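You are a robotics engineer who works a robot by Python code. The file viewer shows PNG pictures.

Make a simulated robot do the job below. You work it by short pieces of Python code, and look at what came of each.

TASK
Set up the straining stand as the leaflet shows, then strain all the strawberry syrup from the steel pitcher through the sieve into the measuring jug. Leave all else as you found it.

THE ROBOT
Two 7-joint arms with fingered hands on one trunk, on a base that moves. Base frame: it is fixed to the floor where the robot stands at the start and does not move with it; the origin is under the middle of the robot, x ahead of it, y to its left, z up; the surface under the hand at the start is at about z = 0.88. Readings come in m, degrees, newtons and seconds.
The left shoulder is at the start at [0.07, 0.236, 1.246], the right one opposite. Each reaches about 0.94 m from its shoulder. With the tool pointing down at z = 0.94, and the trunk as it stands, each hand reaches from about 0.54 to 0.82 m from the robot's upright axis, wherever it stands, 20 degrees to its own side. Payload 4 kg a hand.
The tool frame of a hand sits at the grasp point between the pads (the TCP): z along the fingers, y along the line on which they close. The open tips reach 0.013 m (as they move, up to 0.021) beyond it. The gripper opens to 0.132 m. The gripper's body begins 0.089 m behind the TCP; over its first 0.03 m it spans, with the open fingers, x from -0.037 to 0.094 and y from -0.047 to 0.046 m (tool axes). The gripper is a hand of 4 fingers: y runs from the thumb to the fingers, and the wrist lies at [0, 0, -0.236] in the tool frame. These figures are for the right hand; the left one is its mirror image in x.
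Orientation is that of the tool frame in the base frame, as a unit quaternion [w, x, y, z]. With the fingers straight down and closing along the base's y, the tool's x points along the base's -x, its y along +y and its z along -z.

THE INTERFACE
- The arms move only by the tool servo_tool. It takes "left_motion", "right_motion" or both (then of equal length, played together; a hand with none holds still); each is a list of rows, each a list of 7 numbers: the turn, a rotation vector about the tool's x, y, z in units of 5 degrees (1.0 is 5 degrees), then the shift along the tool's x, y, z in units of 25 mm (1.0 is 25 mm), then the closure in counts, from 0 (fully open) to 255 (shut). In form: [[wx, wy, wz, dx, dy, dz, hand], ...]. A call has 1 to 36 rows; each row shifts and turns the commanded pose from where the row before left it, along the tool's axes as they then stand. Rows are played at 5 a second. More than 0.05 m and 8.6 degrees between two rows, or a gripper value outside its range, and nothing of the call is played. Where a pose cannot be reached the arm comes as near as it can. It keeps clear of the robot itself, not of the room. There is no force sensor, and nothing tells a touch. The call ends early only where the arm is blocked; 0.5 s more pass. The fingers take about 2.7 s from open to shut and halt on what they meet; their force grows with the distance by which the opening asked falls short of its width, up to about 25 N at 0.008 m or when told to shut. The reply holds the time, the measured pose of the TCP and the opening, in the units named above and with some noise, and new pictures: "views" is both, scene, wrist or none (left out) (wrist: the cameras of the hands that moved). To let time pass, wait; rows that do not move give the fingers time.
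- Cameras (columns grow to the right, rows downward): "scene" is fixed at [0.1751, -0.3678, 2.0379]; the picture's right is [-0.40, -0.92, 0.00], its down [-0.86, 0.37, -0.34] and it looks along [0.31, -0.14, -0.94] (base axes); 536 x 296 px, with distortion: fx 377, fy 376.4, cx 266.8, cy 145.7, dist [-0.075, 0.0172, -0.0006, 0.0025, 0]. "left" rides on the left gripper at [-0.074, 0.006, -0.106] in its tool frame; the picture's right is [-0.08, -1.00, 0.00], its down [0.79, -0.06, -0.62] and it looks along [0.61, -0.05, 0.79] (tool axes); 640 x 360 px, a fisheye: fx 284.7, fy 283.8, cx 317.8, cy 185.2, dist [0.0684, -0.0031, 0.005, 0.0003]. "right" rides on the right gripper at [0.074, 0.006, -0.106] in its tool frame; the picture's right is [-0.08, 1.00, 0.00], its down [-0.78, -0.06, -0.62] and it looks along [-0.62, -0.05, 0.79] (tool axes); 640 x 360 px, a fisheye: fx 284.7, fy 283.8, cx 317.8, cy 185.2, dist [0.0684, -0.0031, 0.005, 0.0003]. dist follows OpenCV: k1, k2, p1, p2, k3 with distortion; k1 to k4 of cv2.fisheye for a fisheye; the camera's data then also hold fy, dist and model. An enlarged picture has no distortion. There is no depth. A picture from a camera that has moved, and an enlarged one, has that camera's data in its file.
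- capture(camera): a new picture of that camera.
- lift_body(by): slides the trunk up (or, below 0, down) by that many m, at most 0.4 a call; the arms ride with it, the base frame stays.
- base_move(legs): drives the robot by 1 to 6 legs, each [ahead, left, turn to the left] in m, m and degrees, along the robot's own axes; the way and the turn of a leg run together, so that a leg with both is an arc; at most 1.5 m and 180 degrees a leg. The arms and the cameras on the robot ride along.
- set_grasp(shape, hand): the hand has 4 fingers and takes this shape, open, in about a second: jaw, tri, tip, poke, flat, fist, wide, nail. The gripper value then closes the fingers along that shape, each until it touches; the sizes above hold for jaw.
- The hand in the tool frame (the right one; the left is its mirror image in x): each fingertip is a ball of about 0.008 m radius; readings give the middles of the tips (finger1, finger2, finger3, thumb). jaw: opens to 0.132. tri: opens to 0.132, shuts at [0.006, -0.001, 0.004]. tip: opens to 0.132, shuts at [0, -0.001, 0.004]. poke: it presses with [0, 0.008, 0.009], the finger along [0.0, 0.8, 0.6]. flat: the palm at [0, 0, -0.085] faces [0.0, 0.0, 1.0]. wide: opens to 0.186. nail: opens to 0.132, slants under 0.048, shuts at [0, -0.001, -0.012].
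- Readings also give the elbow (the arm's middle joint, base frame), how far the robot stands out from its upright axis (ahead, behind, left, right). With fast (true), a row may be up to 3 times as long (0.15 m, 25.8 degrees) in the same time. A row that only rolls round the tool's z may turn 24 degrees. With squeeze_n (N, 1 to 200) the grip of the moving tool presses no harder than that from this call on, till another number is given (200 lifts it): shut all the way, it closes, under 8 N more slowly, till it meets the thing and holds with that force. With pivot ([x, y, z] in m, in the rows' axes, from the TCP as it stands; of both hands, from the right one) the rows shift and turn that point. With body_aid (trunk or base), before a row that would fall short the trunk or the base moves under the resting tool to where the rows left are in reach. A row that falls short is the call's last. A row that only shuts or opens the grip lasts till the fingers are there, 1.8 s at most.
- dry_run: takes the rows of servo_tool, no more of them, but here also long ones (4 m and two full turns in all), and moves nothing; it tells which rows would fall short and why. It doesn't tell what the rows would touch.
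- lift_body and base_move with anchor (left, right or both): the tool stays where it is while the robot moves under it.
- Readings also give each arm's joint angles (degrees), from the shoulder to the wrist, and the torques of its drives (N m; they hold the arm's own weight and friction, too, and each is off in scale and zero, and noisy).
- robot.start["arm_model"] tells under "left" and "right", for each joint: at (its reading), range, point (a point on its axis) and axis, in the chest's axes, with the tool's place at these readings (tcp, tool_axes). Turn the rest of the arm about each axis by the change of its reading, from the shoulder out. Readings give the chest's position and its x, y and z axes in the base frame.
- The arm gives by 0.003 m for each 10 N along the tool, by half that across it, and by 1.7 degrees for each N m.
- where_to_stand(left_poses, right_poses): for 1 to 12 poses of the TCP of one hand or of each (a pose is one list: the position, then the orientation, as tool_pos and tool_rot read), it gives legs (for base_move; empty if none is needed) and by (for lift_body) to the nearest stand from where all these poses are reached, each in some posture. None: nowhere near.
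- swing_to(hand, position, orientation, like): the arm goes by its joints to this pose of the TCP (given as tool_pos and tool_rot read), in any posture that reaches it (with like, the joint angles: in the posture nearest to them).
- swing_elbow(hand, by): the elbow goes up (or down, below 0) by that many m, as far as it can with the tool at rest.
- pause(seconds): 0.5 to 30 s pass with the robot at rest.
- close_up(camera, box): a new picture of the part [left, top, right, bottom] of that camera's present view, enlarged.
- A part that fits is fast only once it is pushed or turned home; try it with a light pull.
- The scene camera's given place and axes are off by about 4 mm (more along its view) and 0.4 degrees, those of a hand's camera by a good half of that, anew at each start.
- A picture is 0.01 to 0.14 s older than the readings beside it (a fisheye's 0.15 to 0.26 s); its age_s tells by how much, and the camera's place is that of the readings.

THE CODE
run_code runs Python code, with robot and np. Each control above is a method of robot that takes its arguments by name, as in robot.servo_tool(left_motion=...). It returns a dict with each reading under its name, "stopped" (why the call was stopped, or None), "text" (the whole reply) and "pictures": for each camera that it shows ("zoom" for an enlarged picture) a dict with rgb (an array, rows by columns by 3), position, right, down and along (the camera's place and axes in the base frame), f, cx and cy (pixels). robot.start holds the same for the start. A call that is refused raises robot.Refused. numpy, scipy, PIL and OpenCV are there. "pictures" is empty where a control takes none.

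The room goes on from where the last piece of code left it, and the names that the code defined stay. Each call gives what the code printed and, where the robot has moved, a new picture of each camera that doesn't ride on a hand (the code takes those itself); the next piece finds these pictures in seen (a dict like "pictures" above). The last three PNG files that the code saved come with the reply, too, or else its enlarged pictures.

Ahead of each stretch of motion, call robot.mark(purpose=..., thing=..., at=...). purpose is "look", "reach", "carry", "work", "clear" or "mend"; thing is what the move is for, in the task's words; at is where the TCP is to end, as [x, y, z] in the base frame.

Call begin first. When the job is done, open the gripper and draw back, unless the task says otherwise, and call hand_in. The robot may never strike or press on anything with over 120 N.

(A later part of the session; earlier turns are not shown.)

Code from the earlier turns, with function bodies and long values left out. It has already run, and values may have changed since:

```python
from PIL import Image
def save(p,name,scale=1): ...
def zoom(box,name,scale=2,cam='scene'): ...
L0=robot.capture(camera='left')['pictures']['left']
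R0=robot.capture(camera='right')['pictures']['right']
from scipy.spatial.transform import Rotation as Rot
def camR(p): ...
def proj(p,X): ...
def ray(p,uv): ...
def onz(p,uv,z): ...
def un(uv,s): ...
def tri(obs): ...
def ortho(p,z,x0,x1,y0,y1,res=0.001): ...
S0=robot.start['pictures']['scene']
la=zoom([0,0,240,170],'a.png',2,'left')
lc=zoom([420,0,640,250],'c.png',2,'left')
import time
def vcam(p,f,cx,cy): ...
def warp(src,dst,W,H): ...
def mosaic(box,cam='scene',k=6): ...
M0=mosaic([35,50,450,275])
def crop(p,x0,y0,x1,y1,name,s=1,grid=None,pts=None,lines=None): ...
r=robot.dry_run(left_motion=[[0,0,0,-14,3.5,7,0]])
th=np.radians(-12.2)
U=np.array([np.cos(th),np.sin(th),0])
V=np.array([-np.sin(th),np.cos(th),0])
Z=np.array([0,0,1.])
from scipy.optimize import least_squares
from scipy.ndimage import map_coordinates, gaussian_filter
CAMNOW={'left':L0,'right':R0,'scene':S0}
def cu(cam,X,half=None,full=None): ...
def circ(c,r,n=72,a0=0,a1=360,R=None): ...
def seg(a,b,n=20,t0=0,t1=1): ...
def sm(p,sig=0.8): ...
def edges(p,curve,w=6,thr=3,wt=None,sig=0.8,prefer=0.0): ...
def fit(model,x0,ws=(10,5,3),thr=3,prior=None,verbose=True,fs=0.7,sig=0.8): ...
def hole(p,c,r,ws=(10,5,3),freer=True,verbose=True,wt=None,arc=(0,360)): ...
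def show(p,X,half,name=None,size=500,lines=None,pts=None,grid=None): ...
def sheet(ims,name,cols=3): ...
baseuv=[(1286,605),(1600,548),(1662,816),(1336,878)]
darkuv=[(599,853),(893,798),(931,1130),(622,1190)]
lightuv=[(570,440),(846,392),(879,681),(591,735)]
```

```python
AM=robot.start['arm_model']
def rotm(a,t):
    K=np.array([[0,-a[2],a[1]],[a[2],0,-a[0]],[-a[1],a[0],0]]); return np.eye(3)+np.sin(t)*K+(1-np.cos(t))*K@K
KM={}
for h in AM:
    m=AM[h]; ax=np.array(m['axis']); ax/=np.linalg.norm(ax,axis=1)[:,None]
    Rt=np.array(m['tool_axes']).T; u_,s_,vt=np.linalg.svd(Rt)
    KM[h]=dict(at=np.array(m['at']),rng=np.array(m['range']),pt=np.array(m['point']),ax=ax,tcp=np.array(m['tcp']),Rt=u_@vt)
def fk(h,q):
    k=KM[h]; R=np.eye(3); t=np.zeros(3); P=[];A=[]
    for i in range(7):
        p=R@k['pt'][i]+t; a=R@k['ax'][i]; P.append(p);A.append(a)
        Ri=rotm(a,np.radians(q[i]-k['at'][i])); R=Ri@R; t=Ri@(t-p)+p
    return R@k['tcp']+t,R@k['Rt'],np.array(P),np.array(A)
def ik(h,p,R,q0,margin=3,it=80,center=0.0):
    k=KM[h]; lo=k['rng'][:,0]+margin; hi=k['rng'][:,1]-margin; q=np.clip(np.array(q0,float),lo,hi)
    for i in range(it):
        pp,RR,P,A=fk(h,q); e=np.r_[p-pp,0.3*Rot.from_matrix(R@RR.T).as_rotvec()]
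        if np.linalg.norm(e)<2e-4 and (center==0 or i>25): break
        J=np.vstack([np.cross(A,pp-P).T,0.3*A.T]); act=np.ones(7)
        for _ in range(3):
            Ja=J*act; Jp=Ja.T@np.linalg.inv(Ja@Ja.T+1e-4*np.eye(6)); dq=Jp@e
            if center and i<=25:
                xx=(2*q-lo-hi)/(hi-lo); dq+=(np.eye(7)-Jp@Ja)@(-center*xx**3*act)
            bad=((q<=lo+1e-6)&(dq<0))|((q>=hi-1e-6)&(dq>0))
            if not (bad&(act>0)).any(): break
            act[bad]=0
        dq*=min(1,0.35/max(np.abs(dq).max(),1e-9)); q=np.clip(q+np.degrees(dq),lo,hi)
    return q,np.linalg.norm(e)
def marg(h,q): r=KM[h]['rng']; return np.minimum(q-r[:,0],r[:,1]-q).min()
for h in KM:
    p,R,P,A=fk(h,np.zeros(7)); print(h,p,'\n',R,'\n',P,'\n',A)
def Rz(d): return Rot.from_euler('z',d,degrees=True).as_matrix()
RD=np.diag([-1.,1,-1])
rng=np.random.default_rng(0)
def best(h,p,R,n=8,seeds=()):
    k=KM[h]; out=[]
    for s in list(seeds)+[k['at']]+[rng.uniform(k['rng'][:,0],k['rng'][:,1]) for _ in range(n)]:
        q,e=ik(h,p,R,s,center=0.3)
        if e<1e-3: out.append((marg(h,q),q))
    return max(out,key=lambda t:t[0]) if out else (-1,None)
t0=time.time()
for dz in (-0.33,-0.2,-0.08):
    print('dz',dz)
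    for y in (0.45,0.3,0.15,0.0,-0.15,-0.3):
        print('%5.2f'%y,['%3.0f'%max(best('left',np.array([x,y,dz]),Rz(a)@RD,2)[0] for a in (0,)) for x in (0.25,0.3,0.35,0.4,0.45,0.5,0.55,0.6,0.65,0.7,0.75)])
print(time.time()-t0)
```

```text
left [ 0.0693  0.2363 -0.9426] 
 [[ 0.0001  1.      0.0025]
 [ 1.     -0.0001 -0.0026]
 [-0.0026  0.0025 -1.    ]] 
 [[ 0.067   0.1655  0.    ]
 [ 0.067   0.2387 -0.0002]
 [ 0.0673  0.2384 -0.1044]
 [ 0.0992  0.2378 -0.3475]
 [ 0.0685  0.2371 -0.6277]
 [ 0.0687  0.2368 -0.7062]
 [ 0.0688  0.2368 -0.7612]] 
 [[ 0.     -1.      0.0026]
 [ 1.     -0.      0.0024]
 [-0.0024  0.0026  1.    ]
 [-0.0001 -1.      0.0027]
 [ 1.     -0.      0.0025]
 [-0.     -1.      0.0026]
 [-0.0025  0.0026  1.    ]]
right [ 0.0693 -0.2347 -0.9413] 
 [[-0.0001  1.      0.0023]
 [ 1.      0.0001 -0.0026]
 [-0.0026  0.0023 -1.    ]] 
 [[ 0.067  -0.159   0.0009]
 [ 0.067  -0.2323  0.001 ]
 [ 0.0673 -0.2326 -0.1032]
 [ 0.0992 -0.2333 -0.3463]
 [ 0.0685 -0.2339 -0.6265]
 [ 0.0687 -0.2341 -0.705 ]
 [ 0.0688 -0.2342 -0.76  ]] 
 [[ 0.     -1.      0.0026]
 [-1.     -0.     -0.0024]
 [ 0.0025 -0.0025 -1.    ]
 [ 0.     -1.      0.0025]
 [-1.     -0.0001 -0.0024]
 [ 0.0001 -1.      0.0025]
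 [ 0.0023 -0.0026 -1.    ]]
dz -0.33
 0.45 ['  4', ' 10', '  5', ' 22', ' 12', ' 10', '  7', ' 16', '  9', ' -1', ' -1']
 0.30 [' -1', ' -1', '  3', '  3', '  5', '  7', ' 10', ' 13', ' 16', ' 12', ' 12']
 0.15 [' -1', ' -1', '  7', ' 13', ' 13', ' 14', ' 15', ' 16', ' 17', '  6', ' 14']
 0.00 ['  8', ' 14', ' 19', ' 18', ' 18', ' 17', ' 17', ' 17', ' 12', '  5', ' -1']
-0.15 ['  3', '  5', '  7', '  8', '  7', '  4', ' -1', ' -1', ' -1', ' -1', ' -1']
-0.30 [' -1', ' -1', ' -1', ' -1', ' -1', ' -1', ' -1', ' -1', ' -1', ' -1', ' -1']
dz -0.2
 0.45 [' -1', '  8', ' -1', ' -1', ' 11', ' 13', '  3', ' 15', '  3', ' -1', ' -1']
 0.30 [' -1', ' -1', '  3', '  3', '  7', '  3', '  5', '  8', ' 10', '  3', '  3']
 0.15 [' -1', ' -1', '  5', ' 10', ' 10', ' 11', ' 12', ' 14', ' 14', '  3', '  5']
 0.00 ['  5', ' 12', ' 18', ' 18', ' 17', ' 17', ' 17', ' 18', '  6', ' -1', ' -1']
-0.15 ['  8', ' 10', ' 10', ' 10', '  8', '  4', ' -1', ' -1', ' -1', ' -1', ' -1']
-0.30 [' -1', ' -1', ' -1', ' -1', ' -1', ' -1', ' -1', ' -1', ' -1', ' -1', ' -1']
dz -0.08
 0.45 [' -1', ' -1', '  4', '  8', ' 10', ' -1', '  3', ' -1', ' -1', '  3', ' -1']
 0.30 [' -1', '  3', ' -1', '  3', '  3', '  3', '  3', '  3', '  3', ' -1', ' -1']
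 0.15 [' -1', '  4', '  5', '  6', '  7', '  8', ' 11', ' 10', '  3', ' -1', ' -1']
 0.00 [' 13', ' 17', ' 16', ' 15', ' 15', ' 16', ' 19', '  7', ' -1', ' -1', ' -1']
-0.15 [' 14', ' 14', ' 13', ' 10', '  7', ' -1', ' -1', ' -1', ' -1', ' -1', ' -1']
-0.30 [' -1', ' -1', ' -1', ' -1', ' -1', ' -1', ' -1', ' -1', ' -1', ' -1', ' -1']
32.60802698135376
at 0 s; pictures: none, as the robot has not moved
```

```python
LO=np.array([-66,-23,-147,2,-84,-115,-172.]); HI=np.array([170,147,147,144,84,115,172.])
SH={'left':np.array([0.0675,0.2355,0.]),'right':np.array([0.0675,-0.2355,0.])}
def AX(h):
    s=1 if h=='left' else -1
    return np.array([[0,-1,0],[s,0,0],[0,0,s],[0,-1,0],[s,0,0],[0,-1,0],[0,0,s]],float)
PT=np.array([[0,0,0],[0,0,0],[0,0,0],[0.031,0,-0.3473],[0,0,-0.6275],[0,0,-0.706],[0,0,-0.761]]); TC=np.array([0,0,-0.9423]); RT0=np.array([[0,1,0],[1,0,0],[0,0,-1.]])
def fk2(h,q):
    ax=AX(h); R=np.eye(3); t=SH[h].copy(); P=[];A=[]
    for i in range(7):
        p=R@PT[i]+t; a=R@ax[i]; P.append(p);A.append(a)
        Ri=rotm(a,np.radians(q[i])); R=Ri@R; t=Ri@(t-p)+p
    return R@TC+t,R@RT0,np.array(P),np.array(A)
for h in ('left','right'):
    print(fk2(h,KM[h]['at'])[0],KM[h]['tcp'],fk2(h,KM[h]['at'])[1].round(3).tolist())
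L1=np.hypot(0.031,0.3473); L2=np.hypot(0.031,0.2802); b1=np.arctan2(0.031,0.3473); b2=np.arctan2(0.031,0.2802)
def family(h,p,R,step=3,lim=True):
    """all IK solutions (left-arm maths; the right one by mirroring)"""
    if h=='right':
        M=np.diag([1,-1,1.]); p=M@p; R=M@R@np.diag([-1,1,1.])
        # mirrored tool: at zero the mirrored right tool has x=(0,1,0), y=(1,0,0), z=(0,0,-1)
    R7=R@RT0.T; W6=p-SH['left']-R[:,2]*0.2363
    q7=np.radians(np.arange(-172,172.1,step)); q6=np.radians(np.linspace(-115,115,47))
    def geo(q7,q6):
        c,s=np.cos(q7)[...,None],np.sin(q7)[...,None]
        x6=c*R7[:,0]-s*R7[:,1]; y6=s*R7[:,0]+c*R7[:,1]; z6=R7[:,2]
        c,s=np.cos(q6)[...,None],np.sin(q6)[...,None]
        x5=c*x6-s*z6; z5=s*x6+c*z6
        W=W6+0.0785*z5
        # forearm frame x = x5; elbow flexion q4
        D=np.linalg.norm(W,axis=-1); ce=(D**2-L1**2-L2**2)/(2*L1*L2)
        q4=np.arccos(np.clip(ce,-1,1))+b1+b2
        # W in forearm frame: x comp
        wx=-0.031+0.031*np.cos(q4)-0.3473*np.sin(q4); wz=-0.2802-0.031*np.sin(q4)-0.3473*np.cos(q4)
        return np.sum(W*x5,-1)-wx,np.abs(ce)<1,W,x5,y6+0*x5,z5,q4,wx,wz
    A,B=np.meshgrid(q7,q6,indexing='ij'); F,ok=geo(A,B)[:2]
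    i,j=np.nonzero((F[:,:-1]*F[:,1:]<0)&ok[:,:-1]&ok[:,1:])
    if len(i)==0: return np.zeros((0,7))
    a=q7[i]; b=q6[j]+(q6[1]-q6[0])*F[i,j]/(F[i,j]-F[i,j+1])
    _,_,W,x5,y5,z5,q4,wx,wz=geo(a,b)
    z4=(W-wx[:,None]*x5)/wz[:,None]; z4-=np.sum(z4*x5,1)[:,None]*x5; z4/=np.linalg.norm(z4,axis=1)[:,None]; y4=np.cross(z4,x5)
    q5=np.arctan2(np.sum(y5*z4,1),np.sum(y5*y4,1))
    c,s=np.cos(q4)[:,None],np.sin(q4)[:,None]; x3=c*x5-s*z4; z3=s*x5+c*z4
    E=Rot.from_matrix(np.stack([x3,y4,z3],-1)).as_euler('YXZ')
    out=[]
    for alt in (0,1):
        e=E.copy()
        if alt: e=np.stack([E[:,0]+np.pi,np.pi-E[:,1],E[:,2]+np.pi],1)
        q=np.degrees(np.stack([-e[:,0],e[:,1],e[:,2],q4,q5,b,a],1)); q=(q+180)%360-180
        out.append(q)
    q=np.vstack(out)
    return q[((q>=LO)&(q<=HI)).all(1)] if lim else q
def mg(q): return np.minimum(q-LO,HI-q)
for h in ('left','right'):
    p,R,_,_=fk2(h,KM[h]['at']); t0=time.time(); Q=family(h,p,R); print(len(Q),time.time()-t0)
    print(Q[::max(1,len(Q)//8)].round(0)); print(max(np.linalg.norm(fk2(h,q)[0]-p) for q in Q))
zc=zoom([180,140,440,360],'a.png',2,'left')
```

```text
[ 0.473  -0.0788 -0.1432] [ 0.4732 -0.0763 -0.1415] [[-1.0, -0.0, 0.001], [-0.0, 1.0, -0.002], [-0.001, -0.002, -1.0]]
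[ 0.236  -0.7458 -0.1044] [ 0.2359 -0.7433 -0.1015] [[-1.0, 0.0, 0.001], [0.0, 1.0, -0.002], [-0.001, -0.002, -1.0]]
15 0.006120920181274414
[[ 121.   -2.  -99.   84.  -83.   32.  -94.]
 [ 126.   -3. -105.   86.  -75.   37.  -91.]
 [ 130.   -3. -110.   88.  -68.   40.  -88.]
 [ 133.   -4. -115.   89.  -62.   43.  -85.]
 [ 136.   -5. -118.   91.  -56.   45.  -82.]
 [ 138.   -6. -122.   92.  -50.   47.  -79.]
 [ 141.   -7. -125.   92.  -44.   49.  -76.]
 [ 143.   -8. -128.   93.  -39.   50.  -73.]
 [ 145.  -10. -131.   94.  -33.   51.  -70.]
 [ 147.  -11. -134.   94.  -27.   52.  -67.]
 [ 149.  -12. -136.   95.  -22.   52.  -64.]
 [ 150.  -14. -139.   95.  -16.   53.  -61.]
 [ 152.  -15. -141.   95.  -11.   53.  -58.]
 [ 153.  -17. -144.   95.   -5.   53.  -55.]
 [ 155.  -19. -147.   95.    0.   53.  -52.]]
0.0005522625774188174
28 0.004006147384643555
[[170.  30. 112.  87.  -2.  61.  17.]
 [165.  29. 107.  87.  13.  60.  26.]
 [160.  29. 102.  86.  28.  59.  35.]
 [155.  29.  97.  84.  42.  57.  44.]
 [149.  30.  92.  81.  57.  53.  53.]
 [141.  32.  85.  77.  73.  46.  62.]
 [ 10. 133. -42.  77. -72.  47. -25.]
 [  5. 138. -49.  81. -57.  53. -16.]
 [  1. 143. -54.  84. -42.  57.  -7.]
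 [ -3. 146. -60.  86. -27.  59.   2.]]
0.0004461124566489328
at 0 s; pictures: a.png
```

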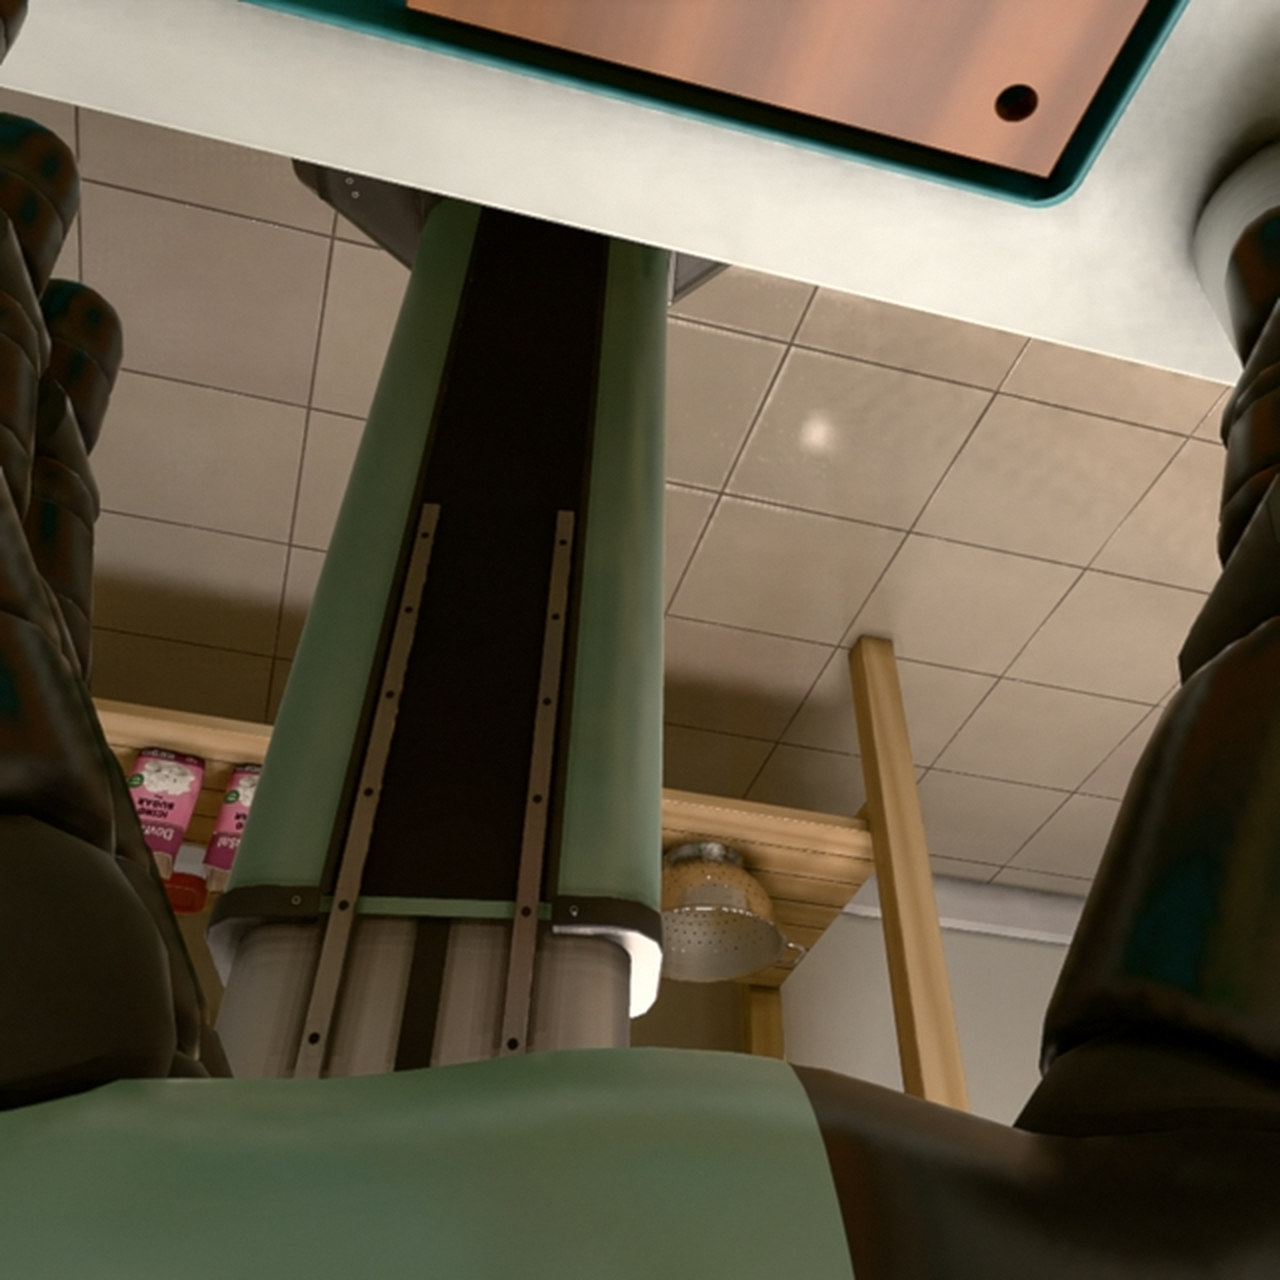

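```python
def bestq(h,p,R,free7=False):
    Q=family(h,p,R,step=2)
    if len(Q)==0: return -1,None
    m=mg(Q); m[:,3]=np.minimum(144-Q[:,3],(Q[:,3]-12)); 
    mm=(m[:,:6] if free7 else m).min(1); k=mm.argmax(); return mm[k],Q[k]
xs=np.arange(0.2,0.8,0.05)
for dz in (-0.5,-0.38,-0.25,-0.1):
    print('dz',dz,'\n     ',' '.join('%4.2f'%x for x in xs))
    for y in (0.7,0.6,0.5,0.4,0.3,0.2,0.1,0.0,-0.1,-0.15,-0.2,-0.25):
        print('%5.2f'%y,' '.join('%4.0f'%bestq('left',np.array([x,y,dz]),RD,True)[0] for x in xs))
for p in [(0.45,0.55,-0.35),(0.45,0.25,-0.35),(0.7,0.4,-0.35),(0.55,-0.1,-0.35)]:
    Q=family('left',np.array(p),RD,6); print(p); print(np.c_[Q.round(0),[fk2('left',q)[2][3].round(2) for q in Q]])
```

```text
dz -0.5 
      0.20 0.25 0.30 0.35 0.40 0.45 0.50 0.55 0.60 0.65 0.70 0.75 0.80
 0.70   47   42   32   29   29   29   26   -1   -1   -1   -1   -1   -1
 0.60   37   42   40   24   24   24   23   29   19   -1   -1   -1   -1
 0.50   24   28   32   29   26   26   28   27   28   23   -1   -1   -1
 0.40   13   17   23   24   24   26   26   27   26   29   10   -1   -1
 0.30    6   11   17   23   24   26   25   25   26   25   26   -1   -1
 0.20    5   10   16   22   25   24   25   25   25   25   23   -1   -1
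 0.10   10   15   21   22   25   25   24   25   24   22   15   -1   -1
 0.00   15   20   21   23   23   25   25   23   17   11   -1   -1   -1
-0.10    6   10   12   14   15   14   12    6    3   -1   -1   -1   -1
-0.15    7    8    9   10    8    7    2   -1   -1   -1   -1   -1   -1
-0.20    9   10    8    5    1   -1   -1   -1   -1   -1   -1   -1   -1
-0.25    4    2   -1   -1   -1   -1   -1   -1   -1   -1   -1   -1   -1
dz -0.38 
      0.20 0.25 0.30 0.35 0.40 0.45 0.50 0.55 0.60 0.65 0.70 0.75 0.80
 0.70   35   32   30   32   26   23   18   20   -1   -1   -1   -1   -1
 0.60   28   31   35   34   33   26   24   22   19   14   -1   -1   -1
 0.50   11   16   21   28   31   23   23   24   21   18   16   -1   -1
 0.40   -1    2    9   16   21   15   18   17   19   20   19   -1   -1
 0.30   -1   -1    1   10   16   18   19   20   20   20   17   16   -1
 0.20   -1   -1    0    9   18   20   21   21   22   20   17   18   -1
 0.10   -1   -1    6   14   21   21   24   22   21   21   17   -1   -1
 0.00    6   12   17   24   25   25   24   23   20   12    8   -1   -1
-0.10    4    9   12   14   15   15   14   10    1   -1   -1   -1   -1
-0.15   -1    3    6    8    9    8    6   -1   -1   -1   -1   -1   -1
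-0.20   -1   -1   -1    1    1   -1   -1   -1   -1   -1   -1   -1   -1
-0.25   -1   -1   -1   -1   -1   -1   -1   -1   -1   -1   -1   -1   -1
dz -0.25 
      0.20 0.25 0.30 0.35 0.40 0.45 0.50 0.55 0.60 0.65 0.70 0.75 0.80
 0.70   34   35   36   34   31   27   21    8    7   -1   -1   -1   -1
 0.60   23   27   31   35   31   29   25   22   14   11   -1   -1   -1
 0.50    4    9   16   22   23   23   23   24   21   14   11   -1   -1
 0.40   -1   -1    2   10   19   20   17   13   16   17    4   14   -1
 0.30   -1   -1   -1    3   13   14   11   14   14   14   11   11   -1
 0.20   -1   -1   -1    2   12   18   18   16   18   16   11   11   -1
 0.10   -1   -1   -1    8   17   22   22   21   19   17    8   13   -1
 0.00   -1    5   12   18   27   27   24   22   20   13    6   -1   -1
-0.10    9   13   16   18   18   16   15   11    3   -1   -1   -1   -1
-0.15    2    6    9   10   11   10    7    0   -1   -1   -1   -1   -1
-0.20   -1   -1    1    2    2    0   -1   -1   -1   -1   -1   -1   -1
-0.25   -1   -1   -1   -1   -1   -1   -1   -1   -1   -1   -1   -1   -1
dz -0.1 
      0.20 0.25 0.30 0.35 0.40 0.45 0.50 0.55 0.60 0.65 0.70 0.75 0.80
 0.70   23   23   25   25   27   27   14   10   -1   -1   -1   -1   -1
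 0.60   24   26   26   26   27   28   24   17    4    3   -1   -1   -1
 0.50   10   13   14   16   19   21   24   20   14   -1    3   -1   -1
 0.40   -1    1    6   11   10   11   13   15   14    7   -1   -1   -1
 0.30   -1   -1   -1    9   12    7    5    6   10    8   -1    3   -1
 0.20   -1   -1   -1    7   15   15   13   12   10    6   -1    2   -1
 0.10   -1   -1    6   14   19   21   19   17   14    8   -1   -1   -1
 0.00    6   10   17   24   25   26   24   20   15   -1    0   -1   -1
-0.10   21   22   22   21   19   17   13    6    0   -1   -1   -1   -1
-0.15   14   14   14   13   12    8    3   -1   -1   -1   -1   -1   -1
-0.20    7    6    6    5    2   -1   -1   -1   -1   -1   -1   -1   -1
-0.25   -1   -1   -1   -1   -1   -1   -1   -1   -1   -1   -1   -1   -1
(0.45, 0.55, -0.35)
[[ 121.     74.   -136.     91.    -73.      8.   -166.      0.18    0.56    0.04]
 [ 127.     20.    142.     98.     22.     27.   -118.      0.34    0.37    0.17]
 [ 122.     15.    135.     97.     33.     25.   -112.      0.36    0.35    0.16]
 [ 116.     11.    128.     95.     45.     22.   -106.      0.38    0.32    0.13]
 [ 109.      6.    119.     94.     57.     17.   -100.      0.4     0.3     0.1 ]
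 [ 100.      3.    109.     91.     71.     10.    -94.      0.41    0.28    0.05]
 [ -59.    106.     44.     91.    -73.      8.   -166.      0.18    0.56    0.04]
 [ -43.    114.     17.     93.    -60.     16.   -160.      0.19    0.55    0.09]
 [ -39.    122.      3.     95.    -47.     21.   -154.      0.21    0.53    0.13]
 [ -39.    130.     -6.     97.    -36.     25.   -148.      0.23    0.5     0.15]
 [ -40.    137.    -13.     98.    -24.     27.   -142.      0.25    0.48    0.17]
 [ -42.    143.    -20.     98.    -13.     28.   -136.      0.27    0.45    0.18]]
(0.45, 0.25, -0.35)
[[ 111.     46.   -126.    118.    -66.      4.   -112.      0.31    0.47    0.08]
 [ -53.    147.     29.    120.    -44.     10.   -106.      0.32    0.41    0.16]]
(0.7, 0.4, -0.35)
[[  91.     14.   -145.     17.    -67.     52.   -166.      0.41    0.3    -0.02]
 [  94.     17.   -145.     27.    -63.     49.   -160.      0.41    0.32   -0.  ]
 [  98.     10.    146.     35.     55.     49.    -58.      0.41    0.31    0.02]
 [  95.     11.    144.     30.     60.     49.    -52.      0.41    0.32    0.01]
 [  92.     13.    143.     23.     65.     49.    -46.      0.4     0.33   -0.01]
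 [  72.      8.      4.     17.     67.    -88.     14.      0.4     0.28   -0.08]
 [  66.      9.     -3.     27.     63.    -97.     20.      0.39    0.29   -0.11]
 [  63.     10.     -5.     33.     57.   -101.     26.      0.39    0.3    -0.13]
 [  61.     11.     -5.     37.     51.   -103.     32.      0.38    0.3    -0.14]
 [  59.     12.     -4.     41.     45.   -104.     38.      0.37    0.3    -0.15]
 [  57.     12.     -3.     44.     38.   -105.     44.      0.37    0.31   -0.16]
 [  56.     12.     -1.     47.     31.   -105.     50.      0.37    0.31   -0.17]
 [  55.     12.      1.     49.     24.   -105.     56.      0.36    0.31   -0.17]
 [  54.     12.      3.     50.     17.   -105.     62.      0.36    0.31   -0.18]
 [  53.     12.      6.     51.      9.   -105.     68.      0.36    0.31   -0.18]
 [  53.     12.      8.     51.      2.   -105.     74.      0.36    0.31   -0.18]
 [  53.     12.     10.     51.     -6.   -105.     80.      0.36    0.31   -0.18]
 [  54.     12.     13.     51.    -13.   -105.     86.      0.36    0.31   -0.18]
 [  54.     12.     15.     49.    -21.   -105.     92.      0.36    0.31   -0.17]
 [  55.     12.     17.     48.    -28.   -105.     98.      0.36    0.32   -0.17]
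 [  56.     12.     18.     46.    -35.   -105.    104.      0.36    0.32   -0.16]
 [  58.     13.     19.     43.    -42.   -104.    110.      0.37    0.32   -0.16]
 [  59.     14.     20.     39.    -48.   -104.    116.      0.37    0.33   -0.15]
 [  61.     15.     19.     35.    -55.   -102.    122.      0.37    0.33   -0.13]
 [  64.     17.     17.     30.    -60.    -99.    128.      0.38    0.34   -0.12]
 [  68.     19.     11.     23.    -65.    -94.    134.      0.38    0.35   -0.1 ]]
(0.55, -0.1, -0.35)
[[  92.    -11.   -101.     56.    -81.      8.   -112.      0.4     0.14    0.  ]
 [  97.    -12.   -112.     61.    -72.     18.   -106.      0.4     0.13    0.03]
 [ 102.    -13.   -121.     64.    -64.     25.   -100.      0.39    0.13    0.06]
 [ 106.    -15.   -128.     67.    -56.     30.    -94.      0.39    0.12    0.07]
 [ 110.    -17.   -134.     69.    -47.     34.    -88.      0.38    0.11    0.09]
 [ 113.    -19.   -139.     71.    -39.     37.    -82.      0.37    0.1     0.1 ]
 [ 116.    -21.   -145.     73.    -30.     39.    -76.      0.36    0.09    0.11]]
at 0 s; pictures: none, as the robot has not moved
```

```python
from scipy.interpolate import RegularGridInterpolator as RGI
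def branch(Q,b):
    if b=='A': return Q[(Q[:,2]<-40)&(Q[:,1]<80)&(Q[:,0]>40)&(Q[:,5]>-60)]
    if b=='B': return Q[(Q[:,1]>100)]
    if b=='C': return Q[(Q[:,5]<-60)&(Q[:,1]<90)]
    return Q
def bm(h,p,R,b='A',free7=True):
    Q=branch(family(h,p,R,step=1.5),b)
    if len(Q)==0: return -5,None
    m=mg(Q); m[:,3]=np.minimum(144-Q[:,3],(Q[:,3]-15)); mm=(m[:,:6] if free7 else m).min(1); k=mm.argmax(); return mm[k],Q[k]
gx=np.arange(0.1,0.81,0.035); gy=np.arange(-0.25,0.81,0.05); gz=np.array([-0.58,-0.5,-0.42,-0.34,-0.26,-0.18,-0.1,0.0])
t0=time.time()
GA=np.array([[[bm('left',np.array([x,y,z]),Rz(60 if y>0.3 else 0)@RD)[0] for z in gz] for y in gy] for x in gx])
print(time.time()-t0)
for k in (1,3,5):
    print('dz',gz[k],'\n     ',' '.join('%4.2f'%x for x in gx))
    for j in range(len(gy)-1,-1,-2): print('%5.2f'%gy[j],' '.join('%4.0f'%t for t in GA[:,j,k]))
```

```text
22.372028350830078
dz -0.5 
      0.10 0.14 0.17 0.21 0.24 0.28 0.31 0.35 0.38 0.42 0.45 0.48 0.52 0.56 0.59 0.62 0.66 0.70 0.73 0.77 0.80
 0.80   -5   -5   -5   -5   -5   28   22   14    4   -5   -5   -5   -5   -5   -5   -5   -5   -5   -5   -5   -5
 0.70   -5   -5   -5   -5   -5   -5   -5    5   29   28   25   12   -5   -5   -5   -5   -5   -5   -5   -5   -5
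 0.60   -5   -5   -5   -5   -5   -5   -5   -5   21   28   27   28   27   20    1   -5   -5   -5   -5   -5   -5
 0.50   -5   -5   -5   -5   -5   -5   -5   -5   28   27   27   28   27   27   26   14   -5   -5   -5   -5   -5
 0.40   -5   -5   -5   -5   -5   -5   16   27   26   27   26   27   27   26   26   25   14   -5   -5   -5   -5
 0.30   -5    1    3    6    9   14   18   23   24   25   26   26   26   26   27   26   25    0   -5   -5   -5
 0.20   -5    0    2    5    9   13   17   22   23   24   25   26   25   26   26   26   24    1   -5   -5   -5
 0.10    5    6    8   11   14   18   22   22   23   24   25   25   25   25   25   24   17   -5   -5   -5   -5
-0.00    4    7   12   16   19   22   23   23   24   25   25   25   24   22   19   10   -5   -5   -5   -5   -5
-0.10   -5    1    5    7    9   11   13   14   15   15   14   13   11    6   -5   -5   -5   -5   -5   -5   -5
-0.20   -5   -5   -5   -5   -5   -5    1    1    1   -5   -5   -5   -5   -5   -5   -5   -5   -5   -5   -5   -5
dz -0.34 
      0.10 0.14 0.17 0.21 0.24 0.28 0.31 0.35 0.38 0.42 0.45 0.48 0.52 0.56 0.59 0.62 0.66 0.70 0.73 0.77 0.80
 0.80   -5   -5   -5   -5   -5   -5   -5    8    7   -5   -5   -5   -5   -5   -5   -5   -5   -5   -5   -5   -5
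 0.70   -5   -5   -5   -5   -5   -5   -5   -5   -5    8   10   12    6   -5   -5   -5   -5   -5   -5   -5   -5
 0.60   -5   -5   -5   -5   -5   -5   -5   -5   -5   -5    8   10   12   14   12   -5   -5   -5   -5   -5   -5
 0.50   -5   -5   -5   -5   -5   -5   -5   -5   -5   -5    9   10   12   14   15   14    7   -5   -5   -5   -5
 0.40   -5   -5   -5   -5   -5   -5   -5   -5    4    7   10   13   16   16   17   16   16    8   -5   -5   -5
 0.30   -5   -5   -5   -5   -5   -5   -5    6   11   14   15   16   16   18   18   18   18   16   -5   -5   -5
 0.20   -5   -5   -5   -5   -5   -5   -5    5   12   17   18   20   21   21   20   19   18   17   -5   -5   -5
 0.10   -5   -5   -5   -5   -5   -5    4   10   16   22   24   22   23   22   22   21   19   14   -5   -5   -5
-0.00   -5   -5    1    4    7   11   16   21   26   25   25   25   25   24   22   18   11   -5   -5   -5   -5
-0.10   -5   -5    1    6    9   12   14   15   16   16   16   15   13   10    5   -5   -5   -5   -5   -5   -5
-0.20   -5   -5   -5   -5   -5   -5    0    1    2    1   -5   -5   -5   -5   -5   -5   -5   -5   -5   -5   -5
dz -0.18 
      0.10 0.14 0.17 0.21 0.24 0.28 0.31 0.35 0.38 0.42 0.45 0.48 0.52 0.56 0.59 0.62 0.66 0.70 0.73 0.77 0.80
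 0.80   -5   -5   -5   -5   -5   -5   -5   -5   -5   -5   -5   -5   -5   -5   -5   -5   -5   -5   -5   -5   -5
 0.70   -5   -5   -5   -5   -5   -5   -5   -5   -5   -5   -5   -5   -5   -5   -5   -5   -5   -5   -5   -5   -5
 0.60   -5   -5   -5   -5   -5   -5   -5   -5   -5   -5   -5   -5   -5   -5   -5   -5   -5   -5   -5   -5   -5
 0.50   -5   -5   -5   -5   -5   -5   -5   -5   -5   -5   -5   -5    0    2    3    2   -5   -5   -5   -5   -5
 0.40   -5   -5   -5   -5   -5   -5   -5   -5   -5   -5    1    3    6    6    8    6    5   -5   -5   -5   -5
 0.30   -5   -5   -5   -5   -5   -5   -5    4    4    6   10   10   11   10   10   11    9    4   -5   -5   -5
 0.20   -5   -5   -5   -5   -5   -5   -5    2    9   14   16   17   17   16   15   14   11    7   -5   -5   -5
 0.10   -5   -5   -5   -5   -5   -5    2    8   14   20   24   21   21   20   18   16   13    1   -5   -5   -5
-0.00   -5   -5   -5    1    5    9   14   19   24   30   28   26   24   22   20   16    7   -5   -5   -5   -5
-0.10   10   12   13   15   17   18   19   19   19   18   17   15   13    9    3   -5   -5   -5   -5   -5   -5
-0.20   -5   -5   -5    1    2    3    3    3    3    2   -5   -5   -5   -5   -5   -5   -5   -5   -5   -5   -5
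at 0 s; pictures: none, as the robot has not moved
```

```python
GI=RGI((gx,gy,gz),GA,bounds_error=False,fill_value=-5)
TH=-12.2
def W(u,v,z): return u*U+v*V+z*Z
def T(p): return np.array([np.dot(p,U),np.dot(p,V),p[2]])
items={'rack1':(0.430,0.216,1.055),'rack4':(0.595,0.216,1.055),'rack1up':(0.43,0.216,1.10),'rack4up':(0.595,0.216,1.10),
'NL':(0.513,-0.316,1.06),'FL':(0.666,-0.316,1.06),'NR':(0.513,-0.488,1.06),'FR':(0.666,-0.488,1.06),
'NLh':(0.513,-0.316,1.19),'FLh':(0.666,-0.316,1.19),'NRh':(0.513,-0.488,1.19),'FRh':(0.666,-0.488,1.19)}
for n,uv,z in [('s1',(373,1215),0.965),('s2',(387,1095),0.965),('s3',(439,733),0.965),('s4',(210,640),0.965),('c1',(414,774),0.905),('c2',(491,701),0.905),('dish',(354,537),0.90),('dark',(762,990),0.9),('light',(722,560),0.9),('funnel',(1078,390),0.96),('pitcher',(1180,1107),1.0),('jug',(2268,185),1.03),('sieve',(1993,735),0.92)]:
    p=T(onz(M0,uv,z)); print(n,p)
    if n[0] in 'sc' and n!='sieve': items[n]=(p[0],p[1],0.935 if n[0]=='s' else 0.9)
    if n in('dark','light','funnel'): items[n]=tuple(p)
for uv in [(991,826),(714,190)]: print('cap',T(onz(la,un(uv,2),0.905)))
def rel(p,u0,v0,hd,zc):
    d=np.array(p,float)-[u0,v0,zc]; return d@Rz(hd)
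P=np.array(list(items.values())); res=[]
for u0 in np.arange(-0.1,0.17,0.02):
  for v0 in np.arange(-0.5,0.0,0.02):
    for hd in range(-50,21,5):
      for zc in (1.34,1.38,1.42,1.455):
        m=GI(rel(P,u0,v0,hd,zc)); res.append((np.sort(m)[:3]@[1,0.3,0.1],u0,v0,hd,zc,m))
res.sort(key=lambda t:-t[0])
print(list(items))
for r in res[:12]: print(np.round(r[:5],2),r[5].round(0))
print()
for r in [r for r in res if r[1]<0.09][:6]: print(np.round(r[:5],2),r[5].round(0))
```

```text
s1 [0.4291 0.146  0.965 ]
s2 [0.4828 0.1377 0.965 ]
s3 [0.6558 0.1057 0.965 ]
s4 [0.7271 0.2159 0.965 ]
c1 [0.6587 0.1434 0.905 ]
c2 [0.6908 0.1021 0.905 ]
dish [0.8006 0.1716 0.9   ]
dark [ 0.5128 -0.0215  0.9   ]
light [ 0.7485 -0.0221  0.9   ]
funnel [ 0.7812 -0.2292  0.96  ]
pitcher [ 0.3999 -0.2279  1.    ]
jug [ 0.7422 -0.843   1.03  ]
sieve [ 0.5158 -0.6597  0.92  ]
cap [0.5228 0.1626 0.905 ]
cap [0.6364 0.2274 0.905 ]
['rack1', 'rack4', 'rack1up', 'rack4up', 'NL', 'FL', 'NR', 'FR', 'NLh', 'FLh', 'NRh', 'FRh', 's1', 's2', 's3', 's4', 'c1', 'c2', 'dark', 'light', 'funnel']
[-3.87  0.16 -0.48 15.    1.42] [ 9. 13.  2. 11. 20. 24. 15.  9. 17. 23. 18.  9. 25. 26. 22. -5.  7.  5. 28.  4. 14.]
[-4.15  0.16 -0.46 15.    1.42] [ 7. 16.  1. 13. 21. 24. 12.  5. 18. 24. 15.  6. 25. 26. 24. -5. 13.  9. 28.  7. 14.]
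[-4.3   0.16 -0.46 15.    1.46] [13. 18.  6. 15. 22. 24. 12.  5. 18. 24. 14.  6. 29. 29. 22. -5.  6.  2. 30.  2. 10.]
[-4.71  0.16 -0.44 15.    1.46] [11. 19.  4. 16. 23. 23.  9.  0. 19. 23. 11.  2. 29. 29. 23. -5. 11.  5. 30.  5.  8.]
[-4.81  0.14 -0.48 15.    1.38] [ 7. 10.  0.  7. 23. 23. 15.  7. 22. 22. 18.  6. 20. 22. 17. -5.  3.  2. 25.  2.  7.]
[-4.92  0.14 -0.46 15.    1.38] [ 7. 12. -1.  9. 23. 24. 12.  3. 22. 22. 16.  3. 20. 22. 19. -5.  9.  6. 25.  4.  6.]
[-4.96  0.16 -0.5  15.    1.42] [11.  9.  4.  7. 20. 24. 17. 11. 17. 23. 20. 12. 25. 26. 17. -5.  1.  1. 28. -0. 14.]
[-5.    0.14 -0.46 15.    1.42] [12. 14.  6. 12. 24. 24. 12.  3. 22. 23. 14.  3. 25. 26. 18. -5.  4.  2. 28. -1.  4.]
[-5.04  0.16 -0.44 15.    1.42] [ 5. 16. -0. 13. 22. 24.  9.  1. 19. 23. 12.  1. 24. 25. 25. -5. 17. 13. 27. 10. 12.]
[-5.14  0.16 -0.5  15.    1.38] [ 5.  7. -2.  5. 18. 23. 18. 12. 17. 22. 21. 12. 18. 22. 18. -5.  5.  5. 25.  5. 17.]
[-5.17  0.16 -0.48 20.    1.34] [ 6.  3.  2. -0. 21. 22. 12.  1. 22. 21. 16. -0. 17. 19. 17. -5.  5.  4. 22.  6.  9.]
[-5.22  0.14 -0.48 10.    1.46] [ 8. 15.  0. 13. 22. 23. 18. 13. 17. 22. 20. 14. 26. 29. 17. -5.  0.  1. 31. -1. 10.]

[-6.53  0.08 -0.46  5.    1.38] [-2.  7. -4.  4. 23. 21. 21. 10. 23. 18. 22.  9. 11. 21. 15. -5. -2. -2. 24. -3.  2.]
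[-6.54  0.08 -0.48  5.    1.38] [-0.  2. -4.  0. 22. 21. 23. 14. 22. 18. 25. 12. 13. 21. 10. -5. -3. -4. 25. -4.  1.]
[-6.59  0.08 -0.32 -5.    1.46] [-5. 16. -5. 11. 25. 23. 11. -1. 25. 21. 12.  0.  3. 18. 28.  1. 29. 26. 31. 14. -0.]
[-6.69  0.08 -0.34 -5.    1.46] [-5. 17. -5. 11. 24. 23. 14.  2. 24. 21. 15.  4.  1. 15. 28. -2. 28. 25. 31. 14.  3.]
[-6.69  0.08 -0.5   0.    1.46] [-4.  3. -4.  3. 20. 22. 25. 22. 17. 18. 27. 21.  9. 30.  5. -5. -4. -4. 32. -4.  1.]
[-6.73  0.08 -0.44  5.    1.38] [-4. 10. -5.  7. 23. 21. 18.  7. 23. 19. 20.  5. 10. 21. 19. -5.  5.  2. 25. -2.  2.]
at 0 s; pictures: none, as the robot has not moved
```

```python
holes=[(0.513,-0.316),(0.666,-0.316),(0.513,-0.488),(0.666,-0.488)]
PH={'dish':[('l',(0.80,0.172,0.9)),('l',(0.80,0.172,0.95)),('l',(0.589,-0.402,0.91))],
'jug':[('r',(0.742,-0.843,1.02)),('r',(0.742,-0.843,1.07)),('r',(0.589,-0.402,1.04))],
'long':[('l',(0.43,0.216,1.055)),('l',(0.43,0.216,1.09)),('l',(0.595,0.216,1.09))]+[('l',h+(z,)) for h in holes for z in (1.05,1.1)],
'dark':[('l',(0.513,-0.022,0.9)),('l',(0.589,-0.32,1.1)),('l',(0.781,-0.229,0.95)),('l',(0.589,-0.402,1.18))],
'short':[('l',(0.429,0.146,0.935)),('l',(0.656,0.106,0.935)),('l',(0.727,0.216,0.935))]+[('l',h+(z,)) for h in holes for z in (1.125,1.16)],
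'light':[('l',(0.66,-0.022,0.9)),('l',(0.589,-0.32,1.17))],
'caps':[('l',(0.523,0.163,0.9)),('l',(0.636,0.227,0.9)),('l',(0.69,0.102,0.9))]+[('l',h+(1.18,)) for h in holes]}
def score(names,u0,v0,hd,zc):
    pts=[x for n in names for x in PH[n]]; P=rel([p for _,p in pts],u0,v0,hd,zc)
    P[:,1]*=[1 if h=='l' else -1 for h,_ in pts]; return GI(P)
def search(names,umax=0.125,n=3):
    res=[]
    for u0 in np.arange(-0.04,umax,0.02):
      for v0 in np.arange(-0.62,0.0,0.02):
        for hd in range(-40,31,5):
          for zc in (1.30,1.35,1.40,1.455):
            m=score(names,u0,v0,hd,zc); res.append((np.sort(m)[:2]@[1,0.1],u0,v0,hd,zc,m))
    res.sort(key=lambda t:-t[0]); print(names)
    for r in res[:n]: print('  ',np.round(r[:5],2),r[5].round(0))
for names in (['dish'],['jug'],['long'],['jug','long'],['long','dark'],['short'],['light','caps'],['short','light','caps']): search(names)
```

```text
['dish']
   [ 29.71   0.06  -0.12 -40.     1.46] [31. 29. 27.]
   [ 29.7    0.12  -0.2  -30.     1.46] [33. 29. 27.]
   [ 29.69   0.08  -0.18 -35.     1.46] [29. 29. 27.]
['jug']
   [21.64  0.12 -0.48  5.    1.46] [23. 19. 22.]
   [21.62  0.12 -0.5   5.    1.46] [23. 20. 20.]
   [21.49  0.12 -0.46  5.    1.46] [22. 19. 23.]
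['long']
   [ 7.43  0.12 -0.48 10.    1.46] [13.  6. 12. 23. 23. 23. 23. 18. 19. 11. 11.]
   [ 4.96  0.12 -0.46 10.    1.46] [12.  4. 14. 23. 24. 23. 23. 16. 16.  6.  7.]
   [ 4.78  0.12 -0.5  10.    1.46] [15.  8.  4. 22. 22. 23. 22. 20. 21. 13. 14.]
['jug', 'long']
   [ 7.43  0.12 -0.48 10.    1.46] [22. 18. 25. 13.  6. 12. 23. 23. 23. 23. 18. 19. 11. 11.]
   [ 4.96  0.12 -0.46 10.    1.46] [22. 18. 24. 12.  4. 14. 23. 24. 23. 23. 16. 16.  6.  7.]
   [ 4.78  0.12 -0.5  10.    1.46] [22. 19. 24. 15.  8.  4. 22. 22. 23. 22. 20. 21. 13. 14.]
['long', 'dark']
   [ 0.62  0.12 -0.5  10.    1.4 ] [ 4.  0.  3. 22. 21. 22. 21. 21. 22. 14. 14. 27. 23.  6. 26.]
   [ 0.59  0.12 -0.48 15.    1.35] [ 5.  1.  2. 24. 24. 22. 22. 15. 16.  3.  3. 23. 25.  0. 23.]
   [-0.12  0.12 -0.42 10.    1.46] [ 8.  1. 16. 24. 25. 23. 24. 10. 11.  0.  1. 30. 24. -0. 21.]
['short']
   [ 0.9   0.12 -0.36  0.    1.46] [ 2. 28.  1. 23. 22. 23. 23. 12. 13.  3.  4.]
   [ 0.17  0.08 -0.32 -5.    1.46] [ 3. 28.  1. 25. 25. 22. 22. 12. 12.  0.  0.]
   [-1.29  0.1  -0.32 -5.    1.46] [-2. 29.  8. 25. 25. 22. 22. 12. 12.  3.  3.]
['light', 'caps']
   [ 19.78   0.08  -0.38 -10.     1.46] [31. 21. 25. 18. 26. 18. 19. 24. 20.]
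   [ 18.85   0.08  -0.36 -10.     1.46] [31. 22. 26. 22. 28. 19. 20. 23. 17.]
   [ 17.46   0.1   -0.36 -10.     1.46] [31. 22. 16. 28. 31. 17. 20. 23. 18.]
['short', 'light', 'caps']
   [ 0.9   0.12 -0.36  0.    1.46] [ 2. 28.  1. 23. 22. 23. 23. 12. 13.  3.  4. 30. 25. 33. 25. 27. 21. 23. 13.  4.]
   [ 0.17  0.08 -0.32 -5.    1.46] [ 3. 28.  1. 25. 25. 22. 22. 12. 12.  0.  0. 30. 24. 33. 26. 26. 25. 21. 12.  0.]
   [-1.29  0.1  -0.32 -5.    1.46] [-2. 29.  8. 25. 25. 22. 22. 12. 12.  3.  3. 30. 24. 33. 30. 30. 25. 22. 12.  3.]
at 0 s; pictures: none, as the robot has not moved
```

```python
for k in list(PH):
    if not k.startswith('R'): PH['R'+k]=[('r',p) for _,p in PH[k]]
def search(names,umax=0.125,n=3,vr=(-0.62,0.3),hr=(-40,51)):
    pts=[x for nme in names for x in PH[nme]]; Pp=np.array([p for _,p in pts]); sg=np.array([1 if h=='l' else -1 for h,_ in pts])
    G=np.array([(u0,v0,hd,zc) for u0 in np.arange(-0.1,umax,0.02) for v0 in np.arange(*vr,0.02) for hd in range(*hr,5) for zc in (1.30,1.35,1.40,1.455)])
    d=Pp[None]-G[:,None,[0,1,3]]; c,s=np.cos(np.radians(G[:,2]))[:,None],np.sin(np.radians(G[:,2]))[:,None]
    Pq=np.stack([c*d[...,0]+s*d[...,1],(-s*d[...,0]+c*d[...,1])*sg,d[...,2]],-1); m=GI(Pq); sc=np.sort(m,1)[:,:2]@[1,0.1]
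    print(names)
    for k in np.argsort(-sc)[:n]: print('  ',np.round(sc[k],1),np.round(G[k],2),m[k].round(0))
for names in (['Rdish'],['Rlong'],['Rdark'],['Rlong','Rdark'],['Rshort'],['Rlight','Rcaps'],['Rshort','Rlight','Rcaps'],['Rlong','dark'],['dish','Rlong']): search(names)
```

```text
['Rdish']
   24.8 [ 0.12  0.28 10.    1.4 ] [24. 22. 25.]
   22.4 [ 0.12  0.28 15.    1.46] [24. 25. 20.]
   21.5 [ 0.12  0.26 10.    1.4 ] [24. 22. 19.]
['Rlong']
   10.2 [ 0.12  0.14 -5.    1.46] [12. 13. 13. 16. 10. 21. 18. 16.  9. 12. 11.]
   9.7 [ 0.1   0.12 -5.    1.46] [10. 11.  9. 16. 12. 21. 18. 17. 11. 11. 11.]
   9.6 [ 0.12  0.12 -5.    1.46] [10. 10. 10. 16. 10. 21. 18. 15.  9. 16. 14.]
['Rdark']
   15.4 [ 0.12 -0.12  0.    1.46] [15. 20. 16. 14.]
   14.9 [ 0.12 -0.16  5.    1.46] [15. 19. 20. 13.]
   14.8 [ 0.1  -0.2  10.    1.46] [14. 19. 16. 13.]
['Rlong', 'Rdark']
   6.7 [ 0.12  0.1  -5.    1.46] [ 7.  7.  6. 16. 11. 21. 18. 14.  8. 18. 15. 26. 16.  6.  8.]
   5.1 [ 0.12  0.12 -5.    1.46] [10. 10. 10. 16. 10. 21. 18. 15.  9. 16. 14. 26. 16.  4.  8.]
   4.3 [ 0.1  0.1 -5.   1.4] [ 8.  9.  5. 12.  9. 18. 15. 11.  4. 13. 10. 24. 14.  6.  6.]
['Rshort']
   -3.2 [ 0.12  0.18 -5.    1.46] [23. 24. -3.  7.  3. 15. 13.  6.  1.  2.  1.]
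   -3.3 [ 0.12  0.2  -5.    1.46] [23. 25. -1.  5.  2. 15. 12.  7.  1. -3. -3.]
   -4.3 [  0.12   0.1  -10.     1.46] [13.  9. -5. 14. 11. 18. 16.  9.  7. 12.  8.]
['Rlight', 'Rcaps']
   -0.1 [ 0.1   0.14 -5.    1.46] [27. 11. 20. -0.  9.  5. 13.  0.  2.]
   -1.3 [  0.12   0.16 -10.     1.46] [26. 13. 18.  0.  8.  8. 14.  5. -1.]
   -1.7 [  0.12   0.14 -10.     1.46] [26. 13. 16. -2.  6.  9. 14.  6.  1.]
['Rshort', 'Rlight', 'Rcaps']
   -3.5 [ 0.12  0.2  -5.    1.46] [23. 25. -1.  5.  2. 15. 12.  7.  1. -3. -3. 28.  8. 26. 14. 23.  0. 11. -2. -3.]
   -3.5 [ 0.12  0.18 -5.    1.46] [23. 24. -3.  7.  3. 15. 13.  6.  1.  2.  1. 28.  9. 24. 11. 20.  1. 11. -3.  0.]
   -4.7 [0.08 0.18 0.   1.46] [23. 25. -4.  2.  0. 14. 11.  5.  0. -4. -4. 28.  7. 26. 13. 19. -1. 10. -2. -4.]
['Rlong', 'dark']
   -5.5 [ -0.1   -0.62 -10.     1.46] [-5. -5. -5. -5. -5. -5. -5. -5. -5. -5. -5. -1. 17. -5. 14.]
   -5.5 [ -0.1   -0.62 -10.     1.4 ] [-5. -5. -5. -5. -5. -5. -5. -5. -5. -5. -5.  7. 14. -5. 11.]
   -5.5 [ -0.1   -0.62 -10.     1.3 ] [-5. -5. -5. -5. -5. -5. -5. -5. -5. -5. -5. 13.  7. -5.  3.]
['dish', 'Rlong']
   -4.7 [  0.12   0.14 -10.     1.4 ] [19. 20. -5.  9. 10.  7. 13. 10. 18. 15. 12.  8.  6.  3.]
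   -4.7 [  0.12   0.14 -10.     1.46] [ 3. 18. -5.  8.  9.  6. 18. 14. 21. 18. 18. 12.  5.  6.]
   -4.8 [  0.12   0.12 -10.     1.4 ] [22. 22. -5.  6.  7.  2. 14. 11. 18. 16. 12.  7. 10.  6.]
at 0 s; pictures: none, as the robot has not moved
```

```python
def Rtilt(az,tilt,yaw=0):
    # tool z leans by tilt toward azimuth az; yaw about vertical
    a=np.radians(az); return rotm(np.array([np.sin(a),-np.cos(a),0]),np.radians(tilt))@Rz(yaw)@RD
def bt(h,p,tilt):
    o=[(bm(h,p,Rtilt(az,tilt,(60 if p[1]>0.3 else 0) if h=='left' else (-60 if p[1]<-0.3 else 0)))[0],az) for az in (range(-150,181,30) if tilt else [0])]
    return max(o)
pts={'dish':(0.80,0.172,0.9),'rack1':(0.43,0.216,1.09),'rack4':(0.595,0.216,1.09),'s1':(0.429,0.146,0.935),'s4':(0.727,0.216,0.935),'cap':(0.636,0.227,0.9),'funnel':(0.781,-0.229,0.95),'NR':(0.513,-0.488,1.17),'FR':(0.666,-0.488,1.06),'FRh':(0.666,-0.488,1.17)}
t0=time.time()
print(list(pts))
for st in [(0.08,-0.36,-5,1.455),(0.08,-0.40,0,1.455),(0.10,-0.40,0,1.455),(0.10,-0.36,-5,1.455),(0.10,-0.44,5,1.455),(0.10,-0.40,0,1.41),(0.06,-0.34,-10,1.455),(0.08,-0.34,-10,1.455)]:
    print(st)
    for tilt in (0,14):
        print('  ',tilt,['%d@%d'%bt('left',rel(p,*st),tilt) for p in pts.values()], 'jug %d@%d'%bt('right',rel((0.742,-0.843,1.05),*st),tilt))
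print(time.time()-t0)
```

```text
['dish', 'rack1', 'rack4', 's1', 's4', 'cap', 'funnel', 'NR', 'FR', 'FRh']
(0.08, -0.36, -5, 1.455)
   0 ['-5@0', '-5@0', '11@0', '-5@0', '-5@0', '20@0', '6@0', '17@0', '8@0', '9@0'] jug -5@0
   14 ['-5@180', '-5@180', '15@-60', '24@-150', '25@30', '43@30', '34@-30', '30@-90', '25@-60', '25@-60'] jug 29@30
(0.08, -0.4, 0, 1.455)
   0 ['-5@0', '-5@0', '15@0', '-5@0', '-5@0', '-5@0', '-5@0', '18@0', '7@0', '8@0'] jug 17@0
   14 ['-5@180', '0@-150', '23@0', '26@-120', '2@30', '32@30', '33@-30', '30@-90', '24@-60', '24@-60'] jug 29@30
(0.1, -0.4, 0, 1.455)
   0 ['-5@0', '-5@0', '13@0', '-5@0', '-5@0', '8@0', '10@0', '18@0', '10@0', '11@0'] jug 18@0
   14 ['-5@180', '-5@180', '20@-30', '23@-150', '15@30', '38@30', '34@-30', '30@-90', '25@-60', '25@-60'] jug 30@30
(0.1, -0.36, -5, 1.455)
   0 ['-5@0', '-5@0', '11@0', '-5@0', '-5@0', '28@0', '20@0', '17@0', '11@0', '12@0'] jug 9@0
   14 ['-5@180', '-5@180', '11@-90', '20@180', '32@30', '46@0', '34@-30', '30@-90', '26@-60', '26@-60'] jug 29@0
(0.1, -0.44, 5, 1.455)
   0 ['-5@0', '-5@0', '15@0', '30@0', '-5@0', '-5@0', '-5@0', '18@0', '9@0', '10@0'] jug 19@0
   14 ['-5@180', '4@-150', '23@-30', '33@-90', '-5@180', '22@30', '34@-30', '31@-90', '24@-60', '25@-60'] jug 29@30
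(0.1, -0.4, 0, 1.41)
   0 ['-5@0', '-5@0', '9@0', '-5@0', '-5@0', '17@0', '19@0', '19@0', '11@0', '11@0'] jug 16@0
   14 ['-5@180', '-5@180', '15@-30', '16@-150', '23@30', '40@0', '32@-30', '31@-90', '25@-60', '25@-60'] jug 26@30
(0.06, -0.34, -10, 1.455)
   0 ['-5@0', '-5@0', '11@0', '-5@0', '-5@0', '24@0', '5@0', '19@0', '9@0', '11@0'] jug -5@0
   14 ['-5@180', '-5@180', '10@90', '12@150', '28@30', '45@30', '35@-30', '31@-90', '27@-60', '28@-60'] jug 15@0
(0.08, -0.34, -10, 1.455)
   0 ['-5@0', '-5@0', '-5@0', '-5@0', '-5@0', '31@0', '19@0', '20@0', '13@0', '14@0'] jug -5@0
   14 ['2@30', '-5@180', '9@-90', '-5@180', '35@30', '48@0', '35@-30', '31@-90', '28@-60', '29@-60'] jug 26@0
6.291243076324463
at 0 s; pictures: none, as the robot has not moved
```

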